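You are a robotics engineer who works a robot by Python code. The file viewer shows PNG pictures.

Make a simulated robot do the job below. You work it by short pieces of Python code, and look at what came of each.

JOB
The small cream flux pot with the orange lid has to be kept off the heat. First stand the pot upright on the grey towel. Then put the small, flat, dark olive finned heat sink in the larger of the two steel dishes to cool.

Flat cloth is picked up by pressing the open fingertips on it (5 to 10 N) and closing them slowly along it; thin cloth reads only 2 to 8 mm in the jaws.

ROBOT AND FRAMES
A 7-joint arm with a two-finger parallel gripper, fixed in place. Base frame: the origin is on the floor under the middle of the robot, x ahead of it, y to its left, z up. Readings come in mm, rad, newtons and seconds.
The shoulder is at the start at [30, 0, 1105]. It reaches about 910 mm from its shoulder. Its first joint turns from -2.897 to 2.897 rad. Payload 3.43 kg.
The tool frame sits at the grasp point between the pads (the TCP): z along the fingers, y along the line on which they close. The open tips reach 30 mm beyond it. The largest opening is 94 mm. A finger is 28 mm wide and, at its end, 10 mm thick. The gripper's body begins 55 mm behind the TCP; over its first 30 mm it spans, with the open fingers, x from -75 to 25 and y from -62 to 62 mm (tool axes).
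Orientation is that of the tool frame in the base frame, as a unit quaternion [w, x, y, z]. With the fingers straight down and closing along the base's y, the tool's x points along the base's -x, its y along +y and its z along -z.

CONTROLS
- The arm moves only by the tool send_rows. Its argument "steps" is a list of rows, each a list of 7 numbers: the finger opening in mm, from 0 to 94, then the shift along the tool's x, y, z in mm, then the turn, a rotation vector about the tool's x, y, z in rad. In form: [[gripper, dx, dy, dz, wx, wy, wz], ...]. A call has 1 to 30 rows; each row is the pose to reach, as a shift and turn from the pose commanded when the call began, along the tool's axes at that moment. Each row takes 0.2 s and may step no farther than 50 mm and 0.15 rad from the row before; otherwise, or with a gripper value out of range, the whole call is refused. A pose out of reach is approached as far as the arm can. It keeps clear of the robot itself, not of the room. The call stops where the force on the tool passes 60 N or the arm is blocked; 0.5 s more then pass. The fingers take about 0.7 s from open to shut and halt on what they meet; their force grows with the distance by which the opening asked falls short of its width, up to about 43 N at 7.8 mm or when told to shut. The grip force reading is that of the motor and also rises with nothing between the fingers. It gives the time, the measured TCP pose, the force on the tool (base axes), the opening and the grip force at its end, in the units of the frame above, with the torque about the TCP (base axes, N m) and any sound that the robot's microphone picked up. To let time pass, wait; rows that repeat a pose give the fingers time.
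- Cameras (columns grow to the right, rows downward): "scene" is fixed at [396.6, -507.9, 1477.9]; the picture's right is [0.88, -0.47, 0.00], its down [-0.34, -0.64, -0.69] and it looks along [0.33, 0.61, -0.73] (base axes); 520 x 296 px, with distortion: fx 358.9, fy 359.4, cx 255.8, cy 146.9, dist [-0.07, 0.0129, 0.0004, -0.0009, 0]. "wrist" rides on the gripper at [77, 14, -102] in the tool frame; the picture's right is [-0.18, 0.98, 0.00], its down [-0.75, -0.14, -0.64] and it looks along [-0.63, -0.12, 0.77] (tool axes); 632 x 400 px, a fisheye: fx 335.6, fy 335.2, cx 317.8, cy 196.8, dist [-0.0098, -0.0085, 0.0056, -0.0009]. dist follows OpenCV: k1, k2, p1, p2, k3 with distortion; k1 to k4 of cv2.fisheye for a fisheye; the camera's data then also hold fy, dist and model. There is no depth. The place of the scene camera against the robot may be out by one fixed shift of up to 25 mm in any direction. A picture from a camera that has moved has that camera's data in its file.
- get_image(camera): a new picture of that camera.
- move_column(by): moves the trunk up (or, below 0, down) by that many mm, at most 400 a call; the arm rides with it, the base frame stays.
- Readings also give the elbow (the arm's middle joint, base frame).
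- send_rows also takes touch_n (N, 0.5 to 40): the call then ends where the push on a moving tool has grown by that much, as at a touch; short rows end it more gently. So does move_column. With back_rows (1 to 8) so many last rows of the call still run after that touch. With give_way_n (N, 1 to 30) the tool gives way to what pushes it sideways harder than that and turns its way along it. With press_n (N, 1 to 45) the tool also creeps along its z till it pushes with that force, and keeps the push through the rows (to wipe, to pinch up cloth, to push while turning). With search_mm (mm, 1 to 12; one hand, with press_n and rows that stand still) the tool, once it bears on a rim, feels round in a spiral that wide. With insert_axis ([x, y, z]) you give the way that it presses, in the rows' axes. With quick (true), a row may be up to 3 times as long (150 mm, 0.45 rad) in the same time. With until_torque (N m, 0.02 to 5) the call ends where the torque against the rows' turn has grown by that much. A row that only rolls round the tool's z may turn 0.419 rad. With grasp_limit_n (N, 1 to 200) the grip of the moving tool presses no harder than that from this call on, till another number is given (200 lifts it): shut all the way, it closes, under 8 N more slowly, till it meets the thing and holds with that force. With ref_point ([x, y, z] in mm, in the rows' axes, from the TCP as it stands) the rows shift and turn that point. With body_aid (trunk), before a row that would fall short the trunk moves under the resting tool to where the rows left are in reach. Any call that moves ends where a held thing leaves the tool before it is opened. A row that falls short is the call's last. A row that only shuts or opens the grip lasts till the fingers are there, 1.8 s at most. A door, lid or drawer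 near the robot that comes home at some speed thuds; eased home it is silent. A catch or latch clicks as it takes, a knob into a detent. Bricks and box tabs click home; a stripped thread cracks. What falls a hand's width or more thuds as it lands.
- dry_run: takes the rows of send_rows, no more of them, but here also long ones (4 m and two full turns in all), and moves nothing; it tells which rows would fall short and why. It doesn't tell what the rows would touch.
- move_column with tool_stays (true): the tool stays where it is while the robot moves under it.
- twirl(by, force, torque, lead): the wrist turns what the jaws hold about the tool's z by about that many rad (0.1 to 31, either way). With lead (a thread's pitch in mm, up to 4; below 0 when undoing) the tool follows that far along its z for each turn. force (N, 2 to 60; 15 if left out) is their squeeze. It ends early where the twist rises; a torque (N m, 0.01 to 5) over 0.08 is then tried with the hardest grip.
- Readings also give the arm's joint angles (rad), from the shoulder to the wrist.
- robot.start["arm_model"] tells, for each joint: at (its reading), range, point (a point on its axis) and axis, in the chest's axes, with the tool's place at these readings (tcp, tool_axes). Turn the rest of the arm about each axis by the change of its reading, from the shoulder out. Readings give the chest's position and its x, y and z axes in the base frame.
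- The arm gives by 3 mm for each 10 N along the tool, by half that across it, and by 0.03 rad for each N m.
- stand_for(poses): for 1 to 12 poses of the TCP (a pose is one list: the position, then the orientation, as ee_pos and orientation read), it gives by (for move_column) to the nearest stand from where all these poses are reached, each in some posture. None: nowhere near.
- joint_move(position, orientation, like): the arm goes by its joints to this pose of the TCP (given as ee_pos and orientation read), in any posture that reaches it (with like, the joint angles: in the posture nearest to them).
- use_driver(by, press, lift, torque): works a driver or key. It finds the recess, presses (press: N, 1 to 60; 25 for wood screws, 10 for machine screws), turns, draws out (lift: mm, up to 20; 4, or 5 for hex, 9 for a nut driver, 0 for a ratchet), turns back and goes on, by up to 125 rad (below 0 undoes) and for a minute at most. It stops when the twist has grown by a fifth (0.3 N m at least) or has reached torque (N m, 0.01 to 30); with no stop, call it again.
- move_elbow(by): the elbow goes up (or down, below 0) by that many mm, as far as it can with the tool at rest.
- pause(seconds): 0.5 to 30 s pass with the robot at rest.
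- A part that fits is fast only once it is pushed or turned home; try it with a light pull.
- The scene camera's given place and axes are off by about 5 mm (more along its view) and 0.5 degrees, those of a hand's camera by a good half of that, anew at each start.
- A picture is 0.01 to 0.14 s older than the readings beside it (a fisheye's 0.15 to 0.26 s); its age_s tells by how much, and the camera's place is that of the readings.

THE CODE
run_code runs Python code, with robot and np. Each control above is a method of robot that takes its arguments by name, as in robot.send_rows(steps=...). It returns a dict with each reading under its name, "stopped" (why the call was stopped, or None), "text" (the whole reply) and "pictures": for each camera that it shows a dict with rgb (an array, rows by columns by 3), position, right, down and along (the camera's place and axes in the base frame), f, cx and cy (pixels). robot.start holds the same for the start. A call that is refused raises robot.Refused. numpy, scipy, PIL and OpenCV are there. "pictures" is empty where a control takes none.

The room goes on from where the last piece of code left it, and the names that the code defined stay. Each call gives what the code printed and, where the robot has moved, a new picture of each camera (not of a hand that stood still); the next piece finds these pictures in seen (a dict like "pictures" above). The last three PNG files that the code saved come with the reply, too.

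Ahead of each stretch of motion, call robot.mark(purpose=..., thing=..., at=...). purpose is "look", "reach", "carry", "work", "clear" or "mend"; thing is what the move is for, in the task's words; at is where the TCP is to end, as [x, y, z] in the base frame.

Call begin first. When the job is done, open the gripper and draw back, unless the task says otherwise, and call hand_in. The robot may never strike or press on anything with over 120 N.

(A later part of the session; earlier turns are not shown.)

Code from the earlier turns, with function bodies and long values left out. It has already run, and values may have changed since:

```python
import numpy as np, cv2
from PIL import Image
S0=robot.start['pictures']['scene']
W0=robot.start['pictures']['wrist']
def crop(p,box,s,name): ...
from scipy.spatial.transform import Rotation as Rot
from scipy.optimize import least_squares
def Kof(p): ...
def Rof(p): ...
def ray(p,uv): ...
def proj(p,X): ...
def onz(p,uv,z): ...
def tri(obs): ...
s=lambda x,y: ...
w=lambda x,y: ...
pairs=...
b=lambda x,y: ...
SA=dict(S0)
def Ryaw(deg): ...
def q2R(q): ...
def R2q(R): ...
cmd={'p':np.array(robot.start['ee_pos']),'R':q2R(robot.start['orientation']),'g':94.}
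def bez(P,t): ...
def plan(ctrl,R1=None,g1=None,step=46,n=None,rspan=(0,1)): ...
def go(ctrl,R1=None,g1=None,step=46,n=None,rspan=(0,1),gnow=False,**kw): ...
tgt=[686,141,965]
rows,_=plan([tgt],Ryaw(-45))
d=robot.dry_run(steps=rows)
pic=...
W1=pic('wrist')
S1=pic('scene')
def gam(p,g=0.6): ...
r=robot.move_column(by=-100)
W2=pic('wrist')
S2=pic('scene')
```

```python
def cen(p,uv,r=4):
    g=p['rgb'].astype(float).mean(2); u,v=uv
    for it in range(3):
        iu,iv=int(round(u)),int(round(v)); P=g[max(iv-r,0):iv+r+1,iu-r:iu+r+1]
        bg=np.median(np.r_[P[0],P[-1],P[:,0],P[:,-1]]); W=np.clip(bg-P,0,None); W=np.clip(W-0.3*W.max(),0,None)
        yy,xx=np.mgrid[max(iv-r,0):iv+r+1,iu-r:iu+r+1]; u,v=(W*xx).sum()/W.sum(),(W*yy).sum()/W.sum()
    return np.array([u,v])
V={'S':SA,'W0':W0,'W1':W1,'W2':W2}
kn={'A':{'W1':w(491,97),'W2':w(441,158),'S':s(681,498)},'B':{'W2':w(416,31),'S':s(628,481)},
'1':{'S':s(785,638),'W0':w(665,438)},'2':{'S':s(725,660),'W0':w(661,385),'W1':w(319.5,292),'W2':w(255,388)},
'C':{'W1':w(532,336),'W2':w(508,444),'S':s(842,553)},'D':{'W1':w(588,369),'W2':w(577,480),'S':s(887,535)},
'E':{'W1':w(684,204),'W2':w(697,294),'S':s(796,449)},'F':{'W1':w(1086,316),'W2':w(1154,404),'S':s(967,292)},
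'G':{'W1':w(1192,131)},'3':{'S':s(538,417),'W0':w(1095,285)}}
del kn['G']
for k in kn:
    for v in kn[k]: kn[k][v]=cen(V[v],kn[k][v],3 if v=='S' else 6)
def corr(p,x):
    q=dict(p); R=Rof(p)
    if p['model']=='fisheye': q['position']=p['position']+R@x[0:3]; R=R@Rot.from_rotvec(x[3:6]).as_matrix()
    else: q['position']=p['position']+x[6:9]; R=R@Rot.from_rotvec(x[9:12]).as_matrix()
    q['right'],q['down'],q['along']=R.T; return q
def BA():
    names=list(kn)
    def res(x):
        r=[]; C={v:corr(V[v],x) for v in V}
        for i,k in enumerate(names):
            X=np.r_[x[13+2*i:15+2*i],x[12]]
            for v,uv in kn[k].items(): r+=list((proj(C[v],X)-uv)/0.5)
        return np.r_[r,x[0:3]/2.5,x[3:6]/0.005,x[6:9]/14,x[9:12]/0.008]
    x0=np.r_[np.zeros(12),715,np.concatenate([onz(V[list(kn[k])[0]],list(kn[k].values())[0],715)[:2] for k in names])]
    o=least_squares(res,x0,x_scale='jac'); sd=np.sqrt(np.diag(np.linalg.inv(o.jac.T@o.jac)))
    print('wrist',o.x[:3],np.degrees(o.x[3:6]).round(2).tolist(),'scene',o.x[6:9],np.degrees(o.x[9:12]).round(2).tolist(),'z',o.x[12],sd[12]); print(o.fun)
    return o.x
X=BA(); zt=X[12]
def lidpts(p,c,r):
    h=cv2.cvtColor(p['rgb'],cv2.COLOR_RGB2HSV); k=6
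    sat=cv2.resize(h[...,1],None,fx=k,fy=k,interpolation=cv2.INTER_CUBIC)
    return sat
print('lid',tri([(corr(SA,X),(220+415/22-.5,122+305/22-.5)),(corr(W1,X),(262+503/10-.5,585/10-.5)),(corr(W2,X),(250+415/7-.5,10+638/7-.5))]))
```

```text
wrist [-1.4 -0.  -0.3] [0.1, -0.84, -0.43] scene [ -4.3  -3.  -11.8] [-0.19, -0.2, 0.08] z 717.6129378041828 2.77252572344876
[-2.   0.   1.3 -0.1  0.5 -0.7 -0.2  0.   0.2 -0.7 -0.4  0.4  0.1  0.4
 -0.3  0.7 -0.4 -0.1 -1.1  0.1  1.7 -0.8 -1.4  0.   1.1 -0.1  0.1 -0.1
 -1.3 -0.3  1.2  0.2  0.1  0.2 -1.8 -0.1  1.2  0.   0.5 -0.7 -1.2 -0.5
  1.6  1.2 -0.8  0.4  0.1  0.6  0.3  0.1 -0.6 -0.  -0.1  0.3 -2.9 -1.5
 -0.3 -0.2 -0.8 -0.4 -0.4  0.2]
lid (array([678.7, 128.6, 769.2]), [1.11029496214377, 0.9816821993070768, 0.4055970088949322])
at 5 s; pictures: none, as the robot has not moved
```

```python
Rt=q2R(r['orientation']); pt=np.array(r['ee_pos'])
def overlay(p,sets,box,sc,name,g=0.6):
    im=np.array(Image.fromarray(gam(p,g)).crop(box).resize(((box[2]-box[0])*sc,(box[3]-box[1])*sc),Image.BICUBIC))
    for uv,col in sets:
        for u,v in np.atleast_2d(uv): cv2.circle(im,(int(round((u-box[0]+.5)*sc-.5)),int(round((v-box[1]+.5)*sc-.5))),2,col,-1)
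    Image.fromarray(im).save(name)
F=np.array([[x,y,z] for x in (14,-14) for y in (47,-47) for z in (30,20,10,0,-10)],float)
Fw=F@Rt.T+pt
overlay(W2,[(proj(W2,Fw),(255,0,0)),(proj(corr(W2,X),Fw),(0,255,0))],(150,120,270,280),7,'a.png')
overlay(W2,[(proj(W2,Fw),(255,0,0)),(proj(corr(W2,X),Fw),(0,255,0))],(400,90,520,250),7,'b.png')
F=np.array([[x,y,z] for x in (14,-14) for y in (47,-57) for z in (30,)],float)
overlay(S2,[(proj(S2,F@Rt.T+pt),(255,0,0)),(proj(corr(S2,X),F@Rt.T+pt),(0,255,0))],(205,80,275,165),12,'c.png')
```

```text
at 5 s; pictures: a.png, b.png, c.png
```

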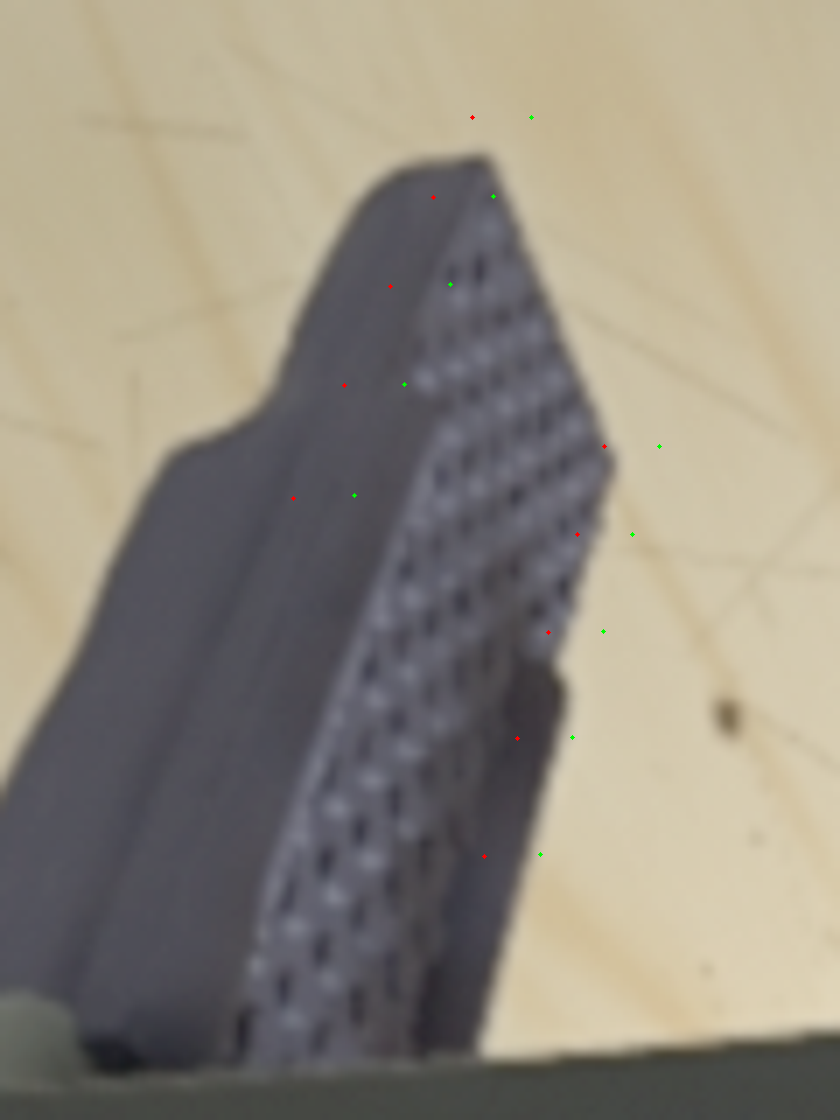

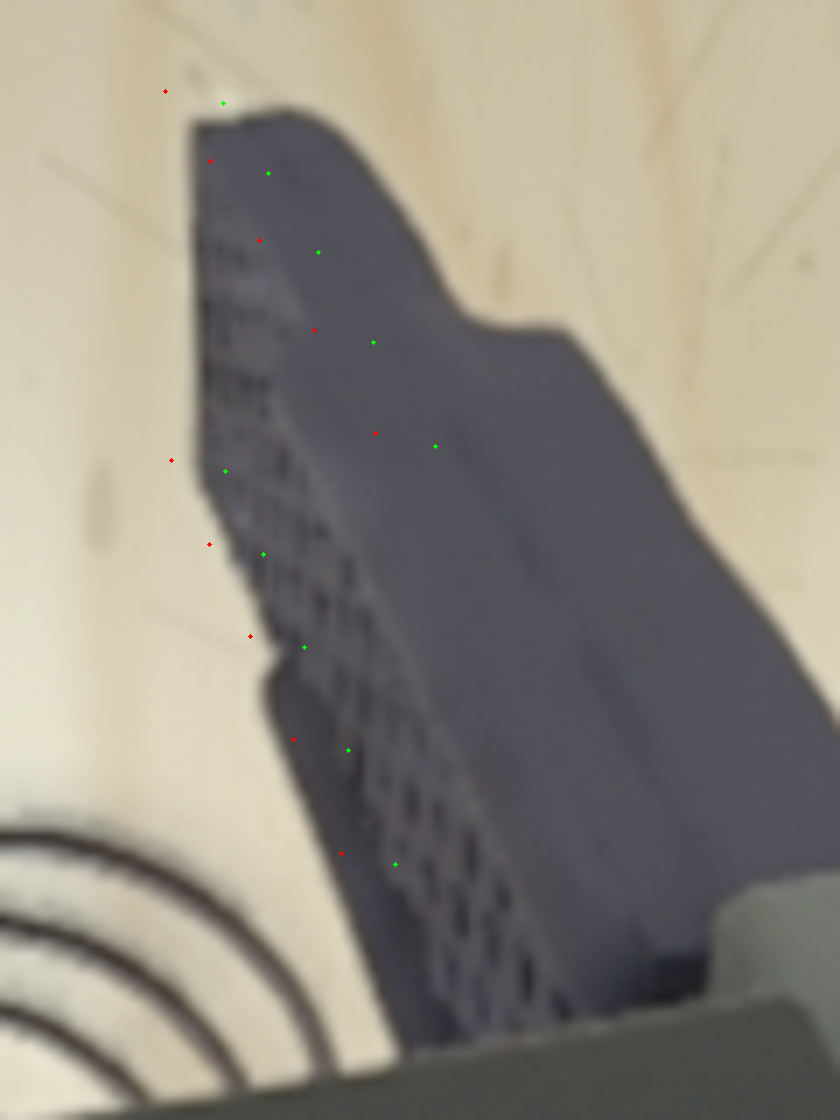

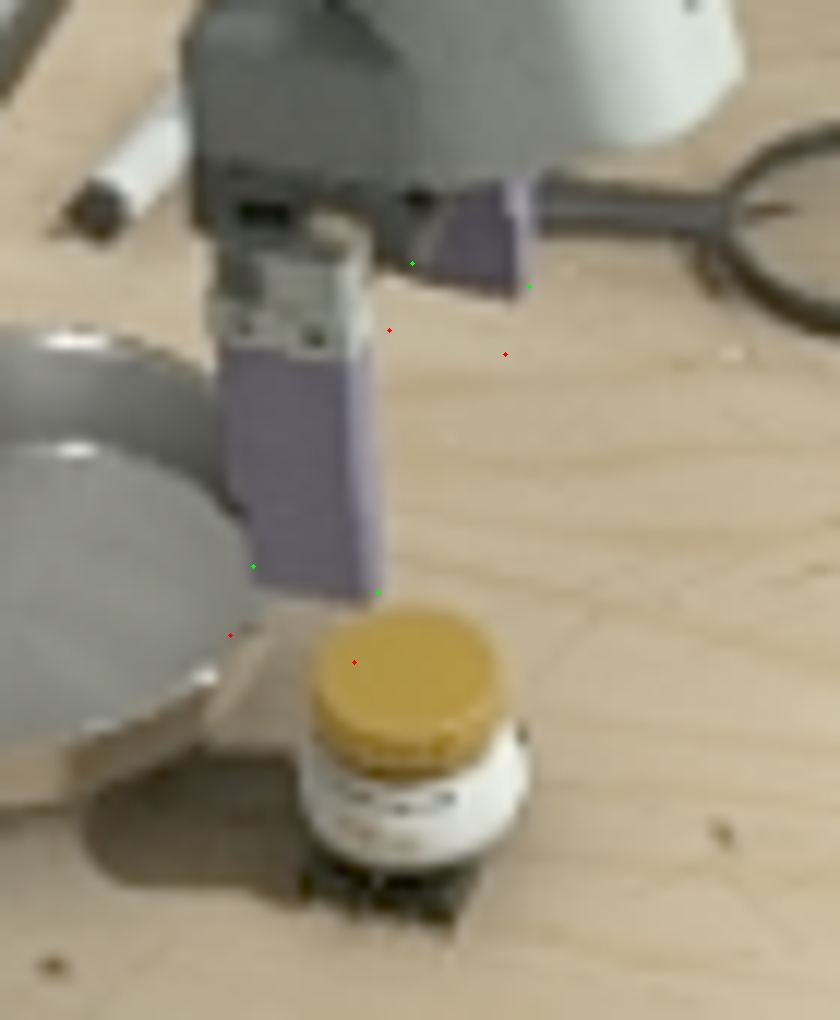

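```python
def cc(box,sc): return lambda x,y:np.array([box[0]+(x+.5)/sc-.5,box[1]+(y+.5)/sc-.5])
ca,cb,c3,c0=cc((150,120),7),cc((400,90),7),cc((205,80),12),cc((70,140),11)
R2_,p2_=Rt.copy(),pt.copy(); R0_,p0_=q2R(robot.start['orientation']),np.array(robot.start['ee_pos'])
def corr2(p,x,e):
    q=corr(p,x); R=Rot.from_rotvec(e[3:6]).as_matrix()@Rof(q); q['position']=q['position']+e[:3]; q['right'],q['down'],q['along']=R.T; return q
def BA():
    names=list(kn); n=len(names)
    def cams(x):
        e=x[13+2*n+3:]
        return {'S':corr(SA,x),'W2':corr(W2,x),'W0':corr2(W0,x,e[:6]),'W1':corr2(W1,x,e[6:12])}
    def res(x):
        r=[]; C=cams(x); hw,hy,tz=x[13+2*n:16+2*n]; e=x[16+2*n:]
        for i,k in enumerate(names):
            X=np.r_[x[13+2*i:15+2*i],x[12]]
            for v,uv in kn[k].items(): r+=list((proj(C[v],X)-uv)/0.4)
        for P,uv in [([hw,-hy,tz],ca(487,157)),([-hw,-hy,tz],ca(615,462)),([hw,hy,tz],cb(192,122)),([-hw,hy,tz],cb(202,480))]:
            r+=list((proj(C['W2'],R2_@P+p2_)-uv)/0.8)
        for P,uv in [([hw,-55,tz-1],c3(258,588)),([-hw,-55,tz-1],c3(370,605)),([-hw,hy,tz],c3(518,298))]:
            r+=list((proj(C['S'],R2_@P+p2_)-uv)/0.9)
        for P,uv in [([hw,-55,tz-1],c0(603,818)),([-hw,-55,tz-1],c0(762,745))]:
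            r+=list((proj(C['S'],R0_@P+p0_)-uv)/1.5)
        return np.r_[r,x[0:3]/2.5,x[3:6]/0.005,x[6:9]/14,x[9:12]/0.008,(hw-13.7)/.5,(hy-47)/.4,(tz-29.7)/.6,e[:3]/1.5,e[3:6]/0.004,e[6:9]/0.7,e[9:12]/0.002]
    x0=np.r_[np.zeros(12),715,np.concatenate([onz(V[list(kn[k])[0]],list(kn[k].values())[0],715)[:2] for k in names]),14,47,30,np.zeros(12)]
    o=least_squares(res,x0,x_scale='jac'); sd=np.sqrt(np.diag(np.linalg.inv(o.jac.T@o.jac)))
    print('wrist',o.x[:3],np.degrees(o.x[3:6]).round(2).tolist(),'scene',o.x[6:9],np.degrees(o.x[9:12]).round(2).tolist(),'z',o.x[12],sd[12]); print(o.fun)
    return o.x,cams(o.x)
X,C=BA(); zt=X[12]
cS,c1,c2=cc((220,122),22),cc((262,0),10),cc((250,10),7)
L,e=tri([(C['S'],cS(415,305)),(C['W1'],c1(503,585)),(C['W2'],c2(415,638))]); print('lid',L,e)
def circ(c,rad,z,n=60): a=np.linspace(0,2*np.pi,n,endpoint=False); return np.c_[c[0]+rad*np.cos(a),c[1]+rad*np.sin(a),np.full(n,z)]
def fitc(P):
    A=np.c_[2*P[:,:2],np.ones(len(P))]; s_=np.linalg.lstsq(A,(P[:,:2]**2).sum(1),rcond=None)[0]; return s_[:2],np.sqrt(s_[2]+s_[:2]@s_[:2])
print('lid',fitc(onz(C['W2'],[c2(*p) for p in [(173,630),(410,424),(657,630),(410,853),(240,490),(590,500),(250,795),(590,785)]],L[2])))
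for z in (728,732,736,740): print('body',z,fitc(onz(C['W2'],[c2(*p) for p in [(163,500),(230,350),(420,267),(590,335),(678,510)]],z)))
for z in (zt,zt+10): print('sink',onz(C['W2'],[c2(122,365),c2(663,258),c2(724,598)],z),onz(C['W1'],c1(265,700),z),onz(C['S'],[cS(218,735),cS(500,780)],z))
st=lambda p:[(proj(p,circ(L,21.5,L[2])),(255,0,0)),(proj(p,circ(L,21.5,L[2]-14)),(0,0,255)),(proj(p,circ(L,27,zt+14)),(0,255,0))]
overlay(C['S'],st(C['S']),(220,122,262,166),22,'a.png',0.8)
overlay(C['W2'],st(C['W2']),(250,10,390,150),7,'b.png')
```

```text
wrist [-0.5 -1.7 -0.3] [-0.06, -0.33, 0.05] scene [-5.6  2.5 -7.7] [-0.31, 0.09, 0.42] z 717.5389397484245 1.3419063897859513
[-0.5 -0.1  0.3 -0.1  0.7  0.1 -0.1 -0.2  0.8  0.1 -0.2 -0.  -0.1  0.2
  0.2  0.2  0.2  0.  -0.   0.  -0.1 -0.  -0.1  0.   0.1  0.1 -0.3  0.1
 -0.1 -0.3  0.3  0.3 -0.3  0.6 -0.5  0.1  0.3 -0.1  0.2  0.   0.1  0.1
 -0.   0.2 -0.6 -0.1 -0.  -0.3 -0.1 -0.1  0.2 -0.8  0.2  0.6  0.3  0.6
 -0.8 -0.5 -0.4 -1.1  0.3 -0.4  0.1  0.2 -0.8 -0.3 -0.2 -0.1 -0.2 -0.7
 -0.1 -0.2 -1.1  0.2 -0.4  0.2 -0.5 -0.7  0.2  0.9 -0.5  1.  -0.1  0.3
 -0.   0.1 -0.3 -0.4  0.1 -1.5 -0.7  0.1 -0.6  1.4 -0.7]
lid [680.7 131.5 770.8] [0.06451675895220911, 0.1409210453190136, 0.08354326499131605]
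lid (array([681.1, 130.7]), np.float64(21.58663363293452))
body 728 (array([682.2, 128. ]), np.float64(27.475391668478107))
body 732 (array([681.5, 129.3]), np.float64(27.015879895753326))
body 736 (array([680.7, 130.6]), np.float64(26.556368123046813))
body 740 (array([680. , 131.9]), np.float64(26.09685635033388))
sink [[647.  122.  717.5]
 [688.8 164.4 717.5]
 [718.2 135.7 717.5]] [674.2  93.  717.5] [[645.7 122.8 717.5]
 [673.9  98.6 717.5]]
sink [[646.6 125.3 727.5]
 [686.8 166.1 727.5]
 [715.  138.5 727.5]] [673.2  96.2 727.5] [[642.4 114.5 727.5]
 [670.1  90.6 727.5]]
at 5 s; pictures: a.png, b.png
```

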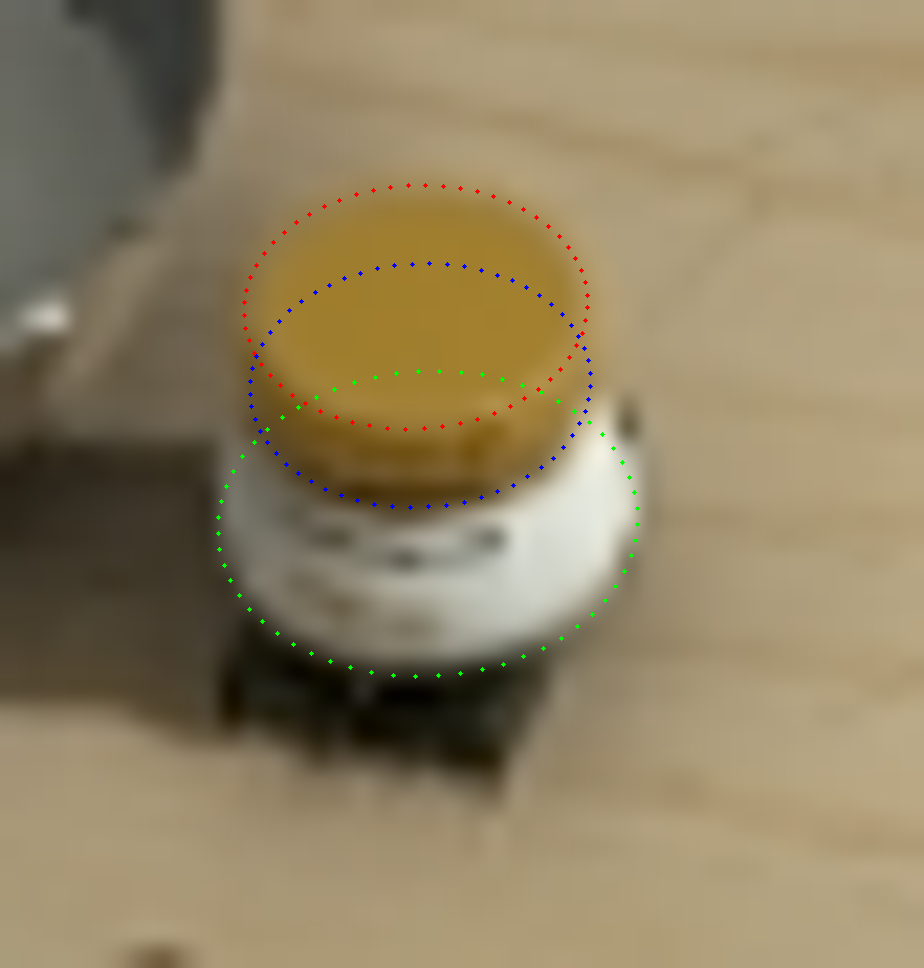

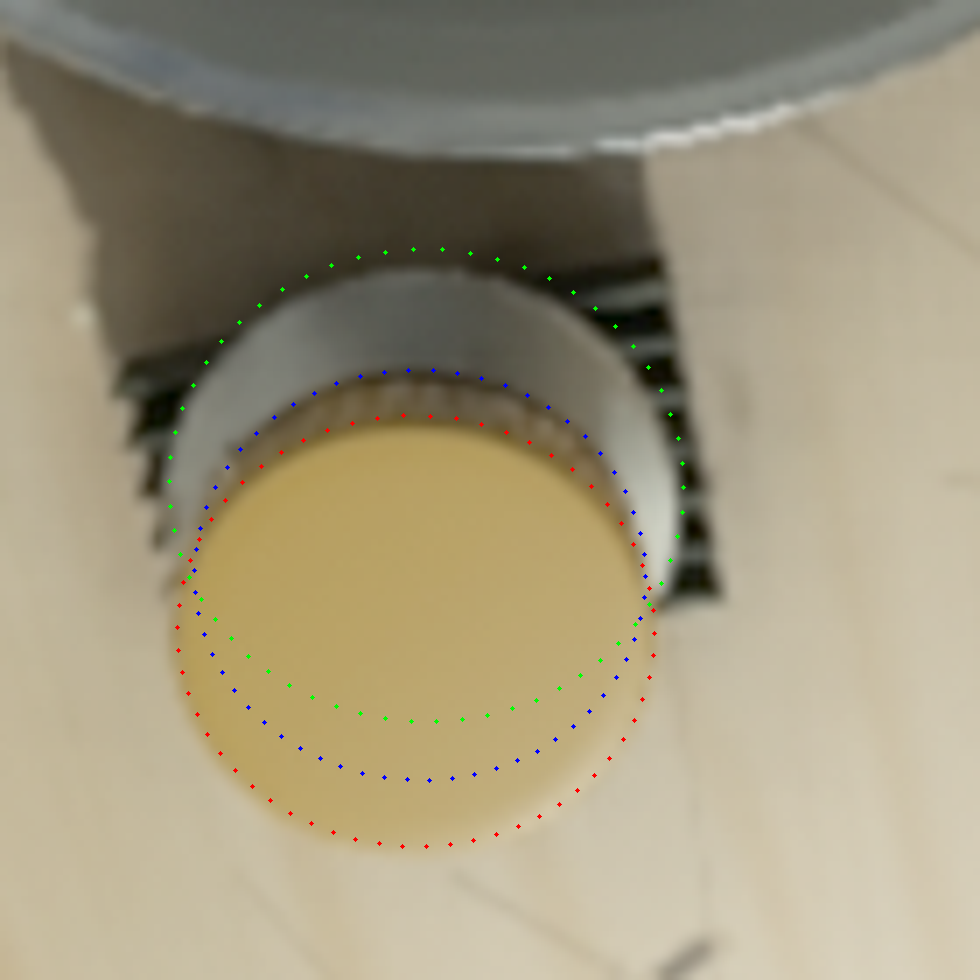

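```python
cmd['p']=np.array([686,141,866.2])
tgt=[680.9,131.0,786.5]
robot.mark(purpose='reach',thing='flux pot',at=tgt)
r=go([[681,131,830],tgt],g1=66,step=25)
W3=corr(pic('wrist'),X); S3=corr(pic('scene'),X)
overlay(W3,st(W3),(170,70,470,290),4,'a.png')
overlay(S3,st(S3)[:1],(205,100,275,175),12,'b.png')
```

```text
6 rows
t: 6.7
ee_pos: [681.8, 128.8, 787.8]
orientation: [-0.001, 0.382, 0.924, 0.0]
contact_force: [0.1, -0.4, -0.8]
wrist_torque: [0.0, 0.0, 0.01]
grip_width: 64.9
gripper_force: 0.1
joint angles: [-0.278, 1.173, -0.197, 0.89, 0.208, 1.098, 0.892]
elbow: [367.5, 90.3, 1114.1]
joints allow a turn about the tool's z of: [2.269, -4.363]
trunk travel left (down, up): [-15.0, 575.0]
chest position: [-1.0, 0.1, 1006.1]
chest axes: [[1.0, 0.0, -0.0003], [0.0, 1.0, -0.0001], [0.0003, 0.0001, 1.0]]
at 7 s; pictures: scene, wrist, a.png, b.png
```

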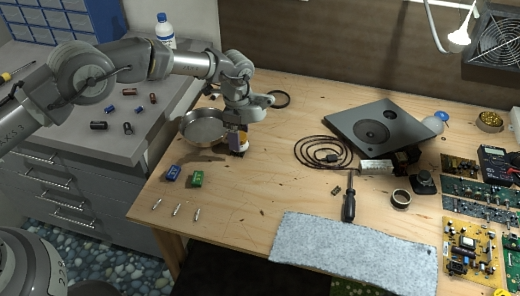

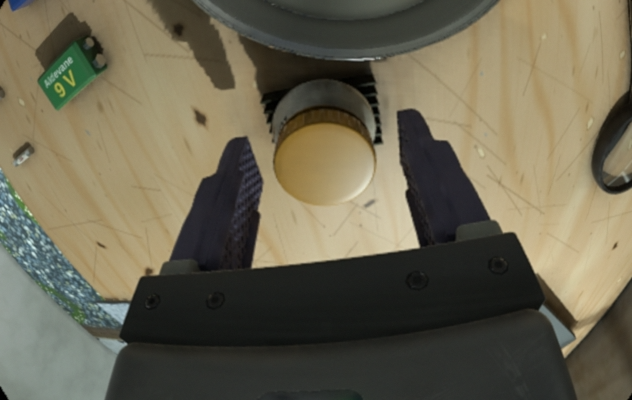

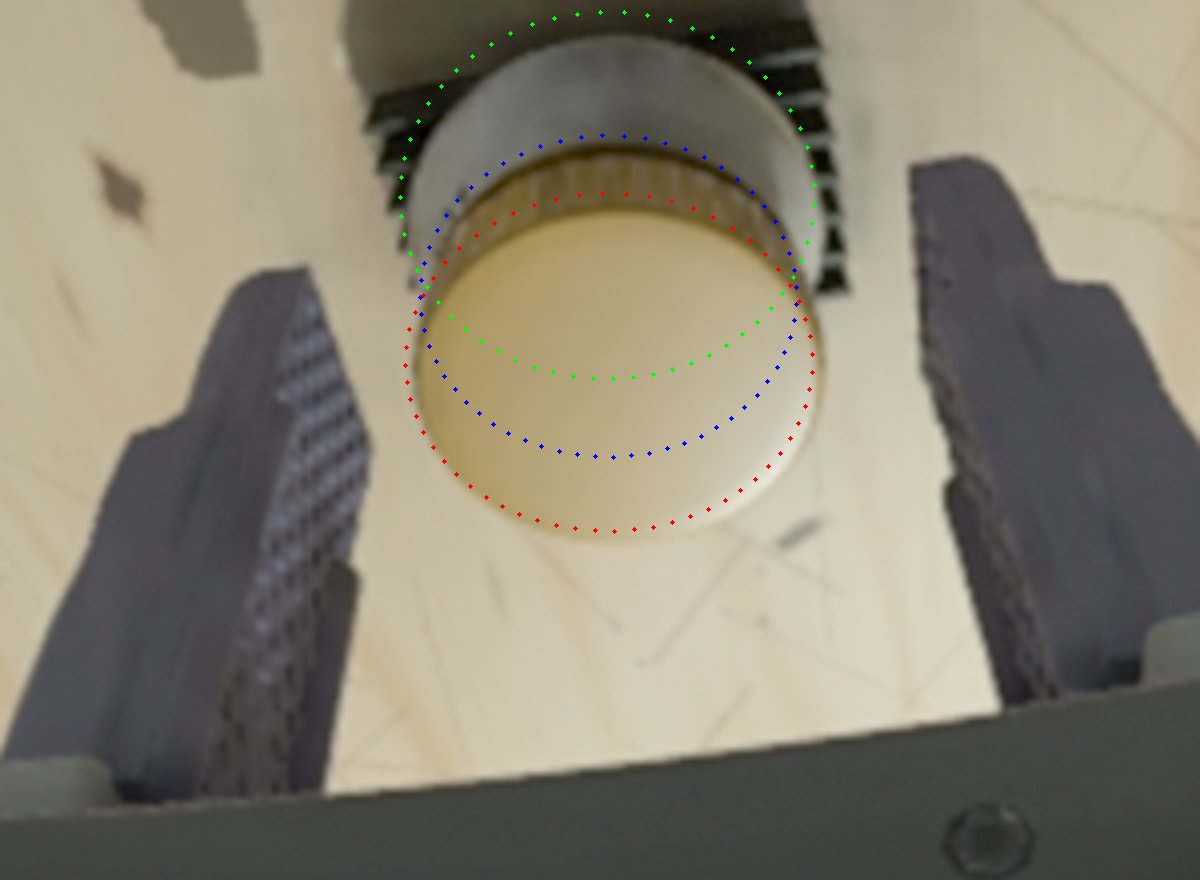

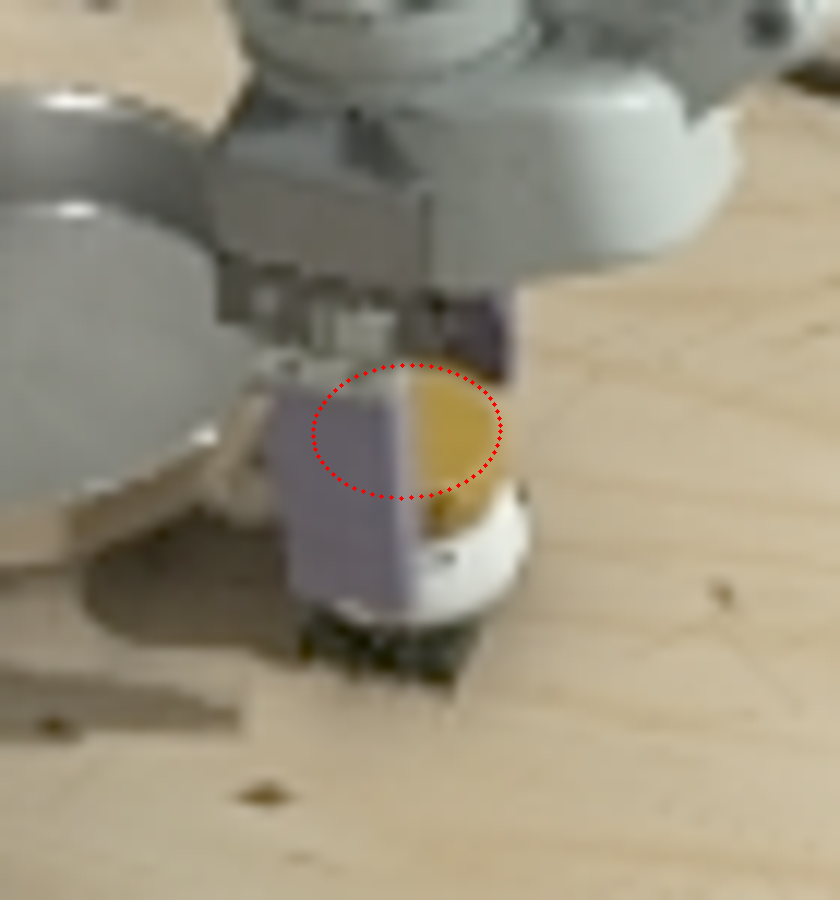

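```python
robot.mark(purpose='reach',thing='flux pot',at=[682.5,130.5,787])
tg=cmd['p']+[0.8,1.5,-0.7]
d_=list(map(float,cmd['R'].T@(tg-cmd['p'])))
r=robot.send_rows(steps=[[50.]+d_+[0,0,0],[0.]+d_+[0,0,0]],grasp_limit_n=20); print(r['text'])
cmd['p']=tg; cmd['g']=0.
TW=onz(C['S'],[s(855,634),s(806,777),s(1311,741),s(1310,887),s(1090,680),s(1000,815)],zt+3); print(TW)
print('table edge',onz(C['S'],[s(380,650),s(800,764)],zt), 'screwdriver',onz(C['S'],s(1045,665),zt+5))
for p in ([690,-185,775],[700,-190,775],[705,-200,775]):
    for y in (-45,):
        R=Ryaw(y); row=[0.]+list(map(float,cmd['R'].T@(np.array(p)-cmd['p'])))+list(map(float,Rot.from_matrix(cmd['R'].T@R).as_rotvec()))
        print(p,robot.dry_run(steps=[row])['text'])
overlay(C['S'],[(proj(C['S'],circ([692,-182],27,zt+3)),(255,0,0))],(240,170,450,296),5,'a.png',1)
```

```text
t: 8.7
ee_pos: [682.0, 131.6, 786.1]
orientation: [-0.003, 0.385, 0.923, 0.001]
contact_force: [-0.1, -1.1, 0.5]
wrist_torque: [0.0, 0.0, 0.01]
grip_width: 42.7
gripper_force: 17.1
joint angles: [-0.278, 1.18, -0.197, 0.88, 0.208, 1.101, 0.895]
elbow: [370.5, 89.3, 1110.7]
joints allow a turn about the tool's z of: [2.269, -4.363]
trunk travel left (down, up): [-15.0, 575.0]
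chest position: [-1.0, 0.1, 1006.1]
chest axes: [[1.0, 0.0, -0.0003], [0.0, 1.0, -0.0001], [0.0003, 0.0001, 1.0]]
[[ 683.3 -111.5  720.5]
 [ 585.8 -200.6  720.5]
 [ 939.7 -366.1  720.5]
 [ 853.  -446.3  720.5]
 [ 824.5 -239.2  720.5]
 [ 694.3 -294.7  720.5]]
table edge [[ 335.    62.6  717.5]
 [ 587.9 -188.1  717.5]] screwdriver [ 800.5 -211.4  722.5]
[690, -185, 775] every row is in reach
[700, -190, 775] every row is in reach
[705, -200, 775] every row is in reach
at 9 s; pictures: scene, wrist, a.png
```

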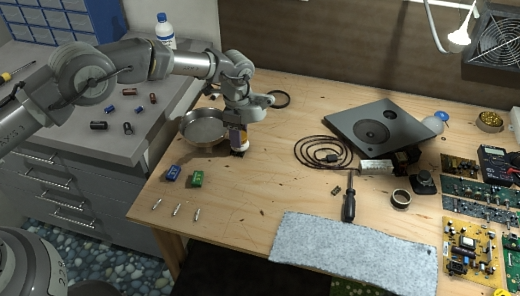

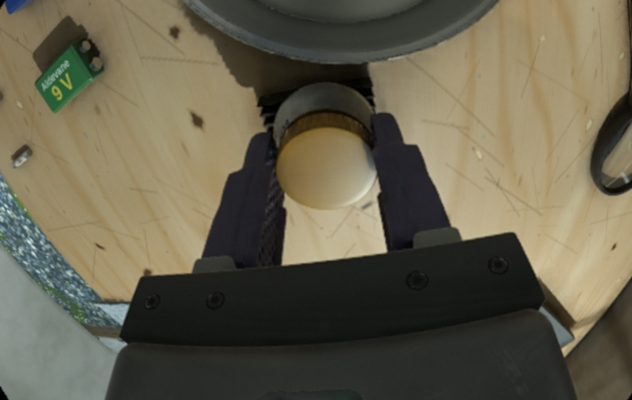

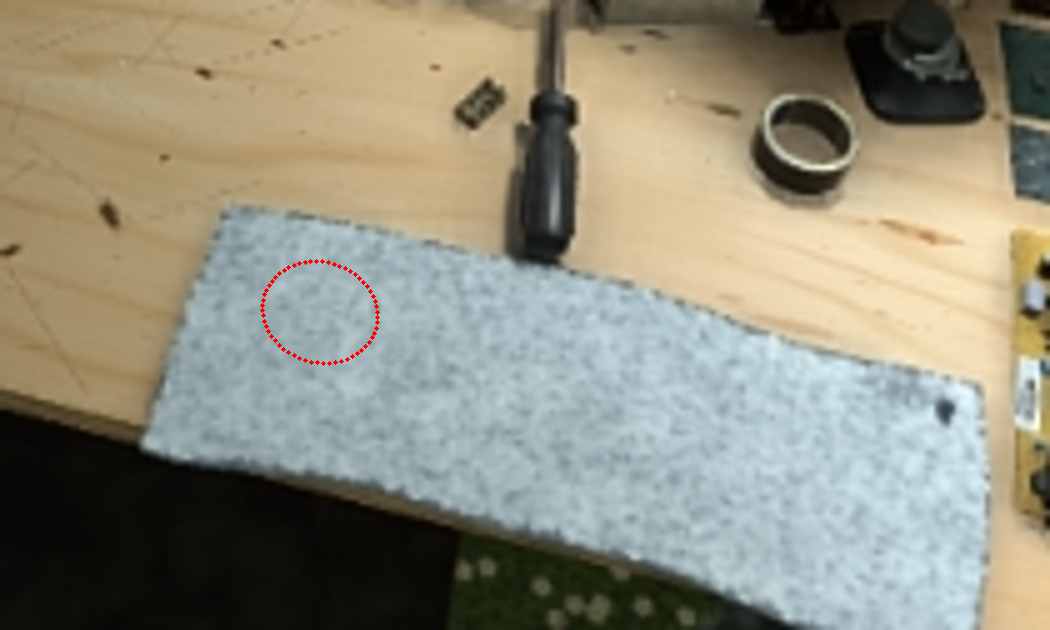

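```python
W4=corr(pic('wrist'),X)
ctrl=[[682,132,860],[682,132,875],[692,-200,875],[692,-200,860],[692,-200,795]]
rows,_=plan(ctrl,step=40)
d=robot.dry_run(steps=rows); print(d['text'])
if 'every row' in d['text']:
    robot.mark(purpose='carry',thing='flux pot',at=[692,-200,776])
    r=go(ctrl,step=40)
    W5=corr(pic('wrist'),X); S5=corr(pic('scene',8),X)
    crop(S5,(240,140,400,280),6,'a.png')
    crop(gam(S5),(170,100,270,170),11,'b.png')
```

```text
every row is in reach
13 rows
t: 11.4
ee_pos: [685.9, 6.0, 863.7]
orientation: [0.0, 0.383, 0.924, 0.0]
contact_force: [-0.5, -1.3, -0.2]
wrist_torque: [0.04, 0.01, 0.0]
grip_width: 10.8
gripper_force: 0.0
joint angles: [-0.098, 1.033, -0.204, 0.941, 0.19, 1.183, 0.707]
elbow: [362.8, 26.9, 1158.7]
joints allow a turn about the tool's z of: [2.443, -4.014]
trunk travel left (down, up): [-16.0, 574.0]
chest position: [-1.0, 0.0, 1006.1]
chest axes: [[1.0, 0.0, -0.0003], [0.0, 1.0, 0.0], [0.0003, 0.0, 1.0]]
stopped in row 6: the held thing left the tool; the commanded pose is now the measured one
at 12 s; pictures: scene, wrist, a.png, b.png
```

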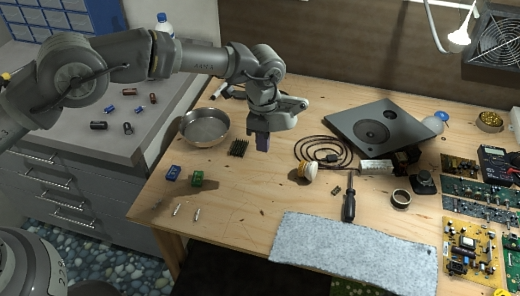

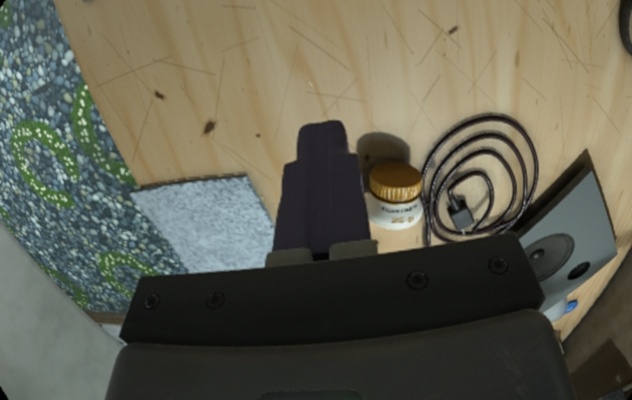

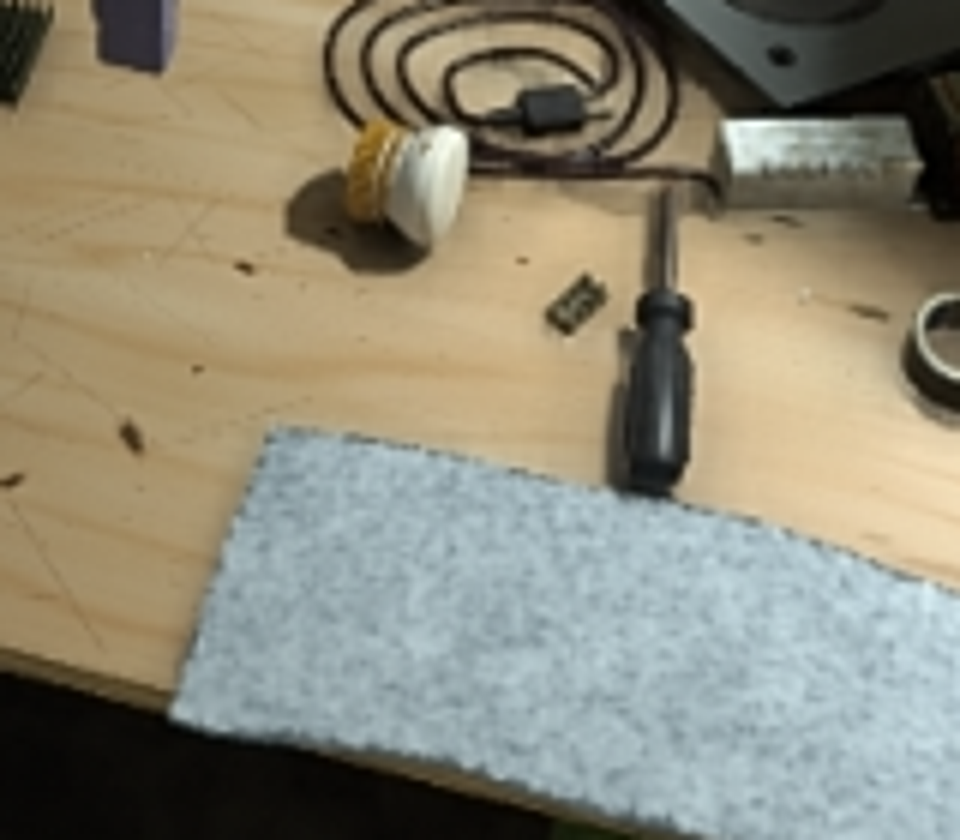

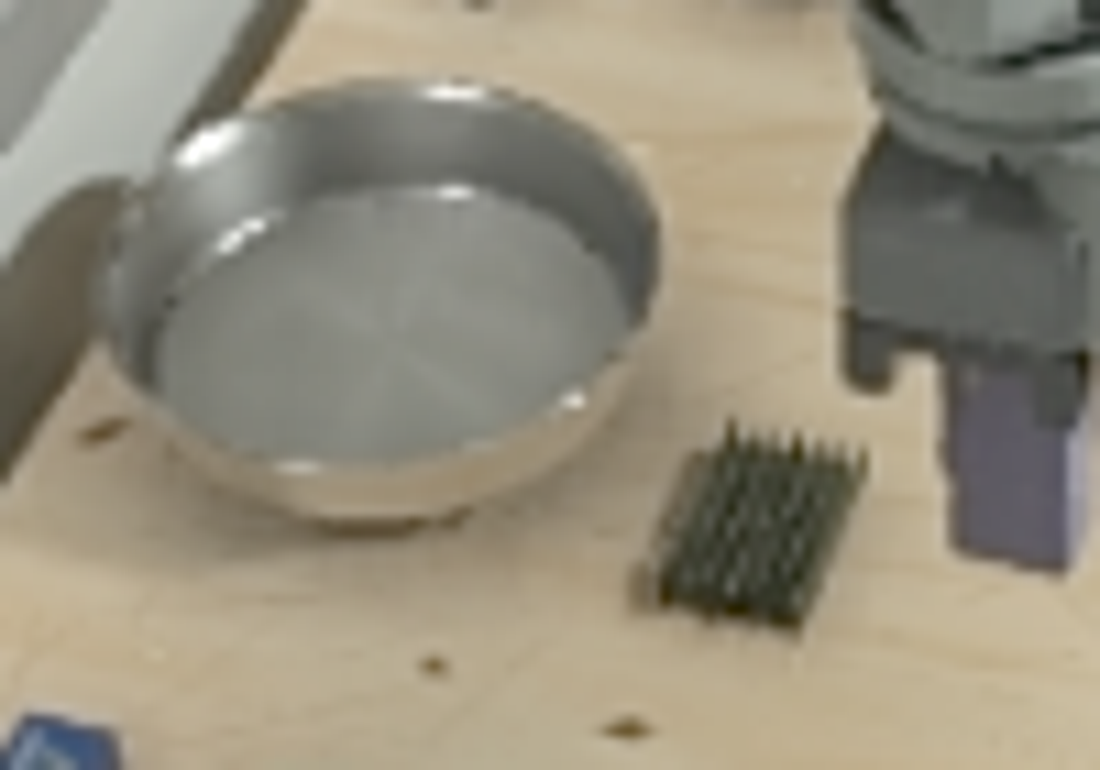

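```python
for i in range(4):
    o=robot.get_image(camera='wrist'); p=o['pictures']['wrist']
    h=cv2.cvtColor(p['rgb'],cv2.COLOR_RGB2HSV); m=(h[...,1]>150)&(h[...,0]>12)&(h[...,0]<26)&(h[...,2]>60); m[:, :200]=0
    yy,xx=np.nonzero(m); print(o.get('t'),xx.mean(),yy.mean(),len(xx))
print(o['text'])
W5=corr(pic('wrist',6),X); S5=corr(pic('scene',8),X)
crop(gam(W5,.8),(340,125,460,255),8,'a.png')
crop(gam(S5,.8),(280,145,330,195),20,'b.png')
crop(S5,(0,0,520,296),3,'c.png')
```

```text
None 393.3506916192026 179.69080553295362 1229
None 393.4936386768448 180.1908396946565 1179
None 393.8125603864734 181.55748792270532 1035
None 393.73339483394835 181.18081180811808 1084
taken
at 12 s; pictures: a.png, b.png, c.png
```

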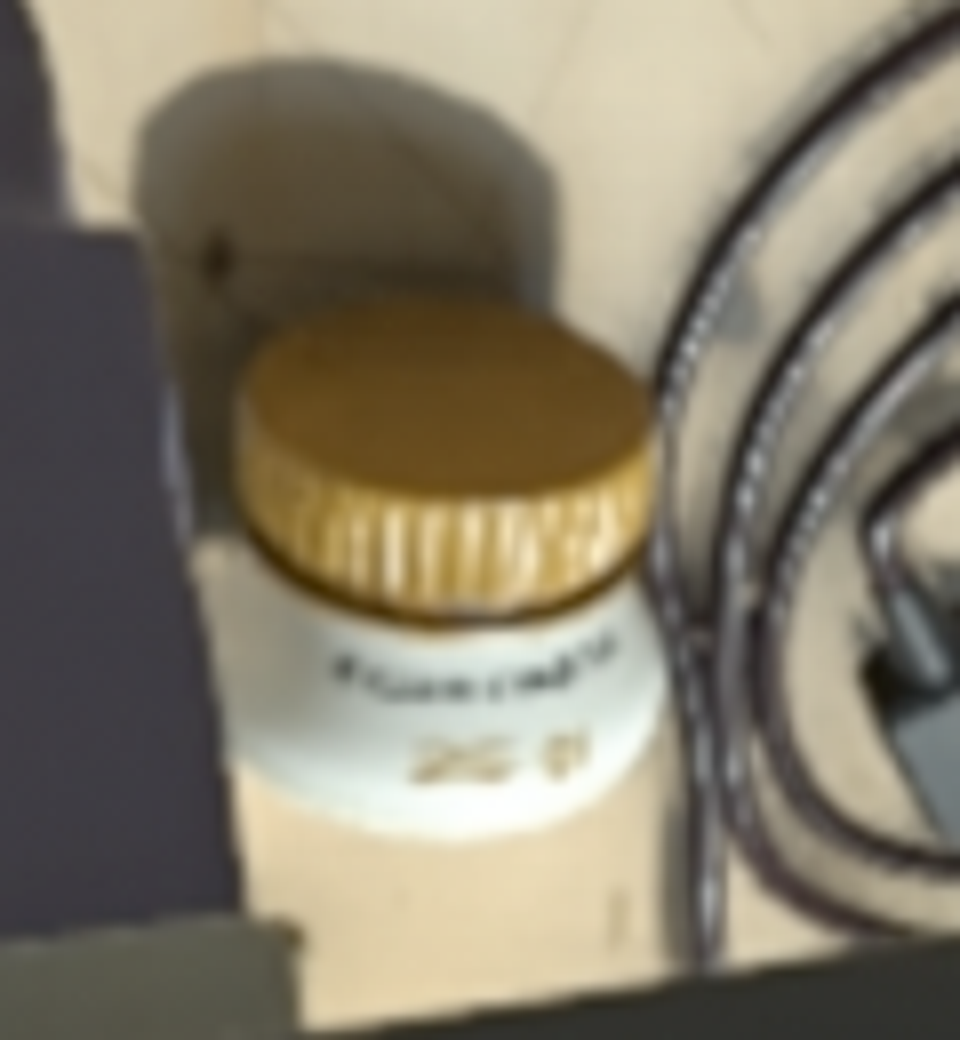

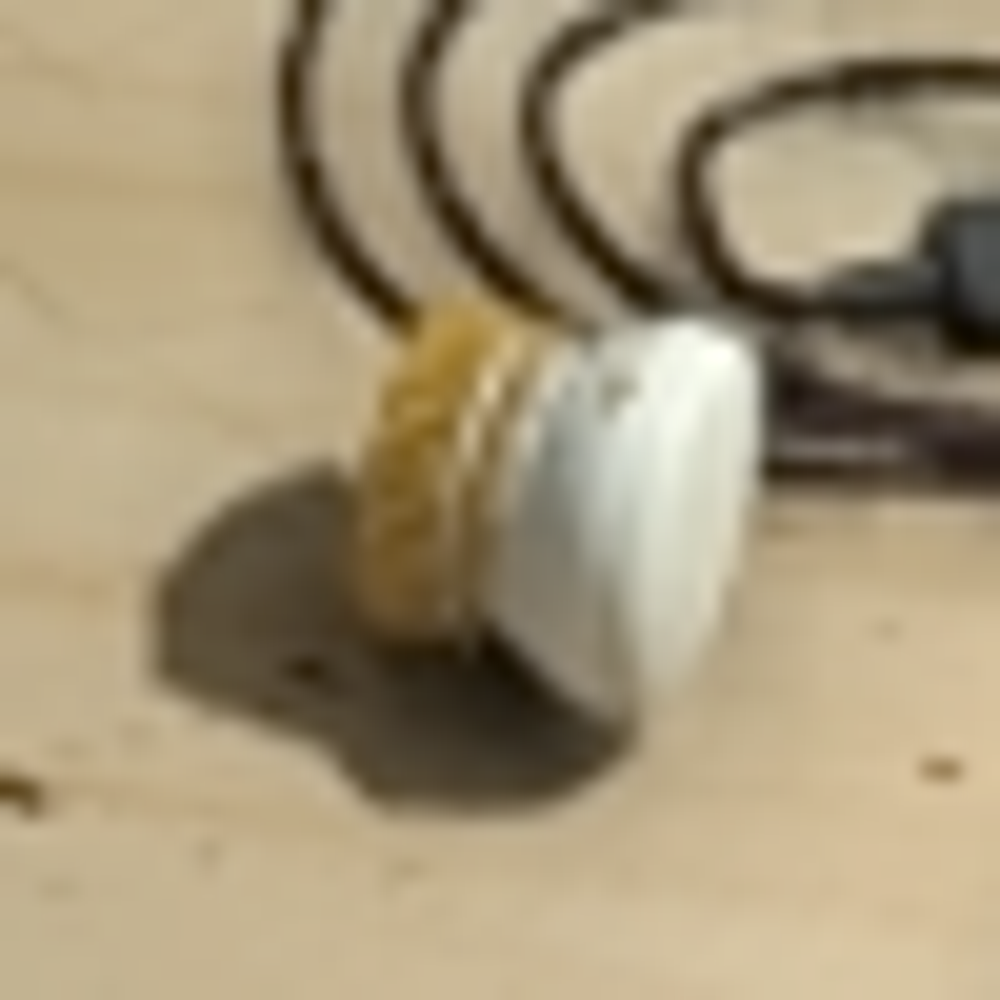

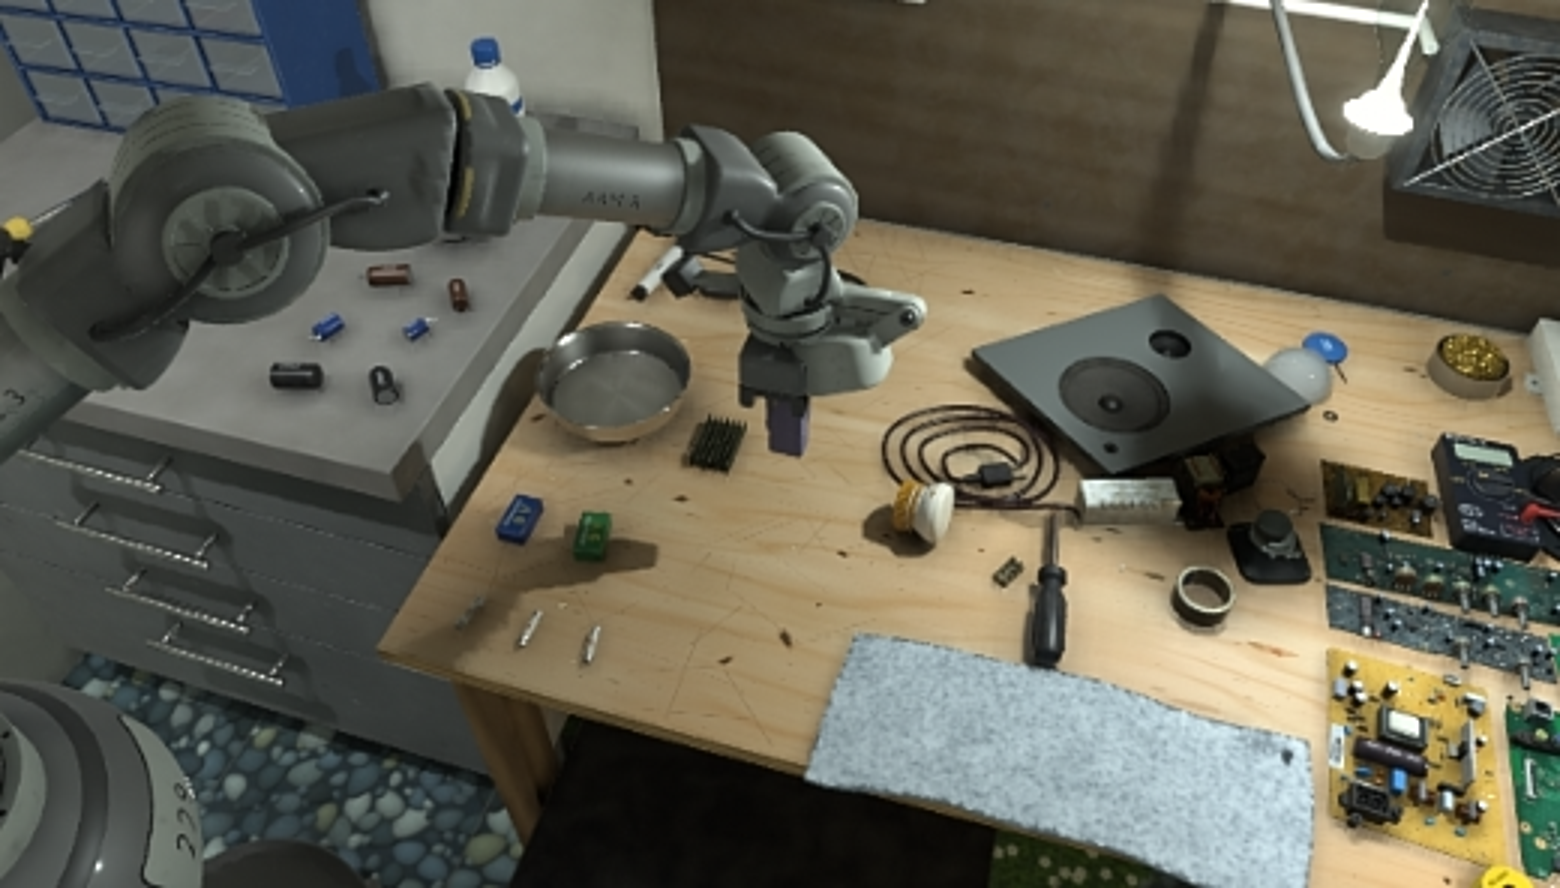

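```python
cw,cs_=cc((340,125),8),cc((280,145),20)
def ring(c,ax,rad,n=80):
    ax=ax/np.linalg.norm(ax); e1=np.cross(ax,[0.01,0.02,1]); 
    if np.linalg.norm(e1)<.1: e1=np.cross(ax,[1,0,0])
    e1/=np.linalg.norm(e1); e2=np.cross(ax,e1); a=np.linspace(0,2*np.pi,n,endpoint=False)
    return c+rad*(np.outer(np.cos(a),e1)+np.outer(np.sin(a),e2))
def axv(az,el): az,el=np.radians([az,el]); return np.array([np.cos(az)*np.cos(el),np.sin(az)*np.cos(el),np.sin(el)])
def dist(p,R,pts):
    c=proj(p,R).astype(np.float32); return [cv2.pointPolygonTest(c.reshape(-1,1,2),(float(u),float(v)),True) for u,v in pts]
lidW=[cw(*p) for p in [(238,400),(270,345),(340,308),(430,297),(520,310),(610,355),(655,420),(620,465),(550,488),(460,494),(360,480),(280,445)]]
lidbW=[cw(*p) for p in [(248,505),(300,565),(380,603),(460,612),(550,597),(620,560)]]
baseW=[cw(*p) for p in [(245,765),(330,815),(440,840),(550,815),(630,755),(665,670)]]
lidS=[cs_(*p) for p in [(420,325),(380,400),(358,490),(355,580)]]
baseS=[cs_(*p) for p in [(700,318),(752,360),(760,440),(742,560),(700,665),(640,722)]]
def res(x):
    c=x[:3]; ax=axv(x[3],x[4]); r1,h1,r2,h2=x[5:9]
    o=dist(W5,ring(c,ax,r1),lidW)+dist(W5,ring(c-h1*ax,ax,r1),lidbW)+dist(W5,ring(c-h2*ax,ax,r2),baseW)+dist(S5,ring(c,ax,r1),lidS)+dist(S5,ring(c-h2*ax,ax,r2),baseS)
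    return np.r_[np.array(o)/0.4,(r1-21.4)/0.3,(r2-26.7)/.5,(ring(c-h2*ax,ax,r2)[:,2].min()-zt)/1.]
c0_=onz(W5,cw(445,397),zt+21); print(c0_)
o=least_squares(res,np.r_[c0_,135,-8,21.4,11,26.7,35],diff_step=1e-4); print(o.x,o.fun)
x=o.x; PC=x[:3]; AX=axv(x[3],x[4]); print('lid lowest',ring(PC,AX,x[5])[:,2].min(), 'base c',PC-x[8]*AX)
sets=lambda p,c,ax:[(proj(p,ring(c,ax,x[5])),(255,0,0)),(proj(p,ring(c-x[6]*ax,ax,x[5])),(0,0,255)),(proj(p,ring(c-x[8]*ax,ax,x[7])),(0,255,0))]
overlay(W5,sets(W5,PC,AX),(340,125,460,255),8,'a.png',.8); overlay(S5,sets(S5,PC,AX),(280,145,330,195),20,'b.png',.8)
crop(gam(W4),(220,60,440,260),5,'c.png')
print('cable',onz(W5,[cw(655,400),cw(650,560),cw(690,700),cw(705,900),cw(720,270)],zt+3))
```

```text
[783.5 -26.9 738.5]
[783.4 -26.2 738.4 128.   -7.9  21.7  13.1  26.7  37.4] [-2.3  0.7 -0.7 -1.  -0.   2.3 -1.  -1.2  0.   0.7  0.5  0.   1.4  1.5
 -0.9 -1.   0.2  0.4  1.2 -0.7 -2.9  0.6  4.6 -2.4 -0.2 -1.1 -1.3 -0.9
 -2.6 -0.8 -2.  -2.4 -1.3  0.1  0.9 -0.1 -0.4]
lid lowest 716.9445250898286 base c [806.3 -55.4 743.6]
cable [[815.9 -20.6 720.5]
 [832.7 -38.1 720.5]
 [854.  -51.4 720.5]
 [883.8 -76.2 720.5]
 [809.3  -3.2 720.5]]
at 12 s; pictures: a.png, b.png, c.png
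```

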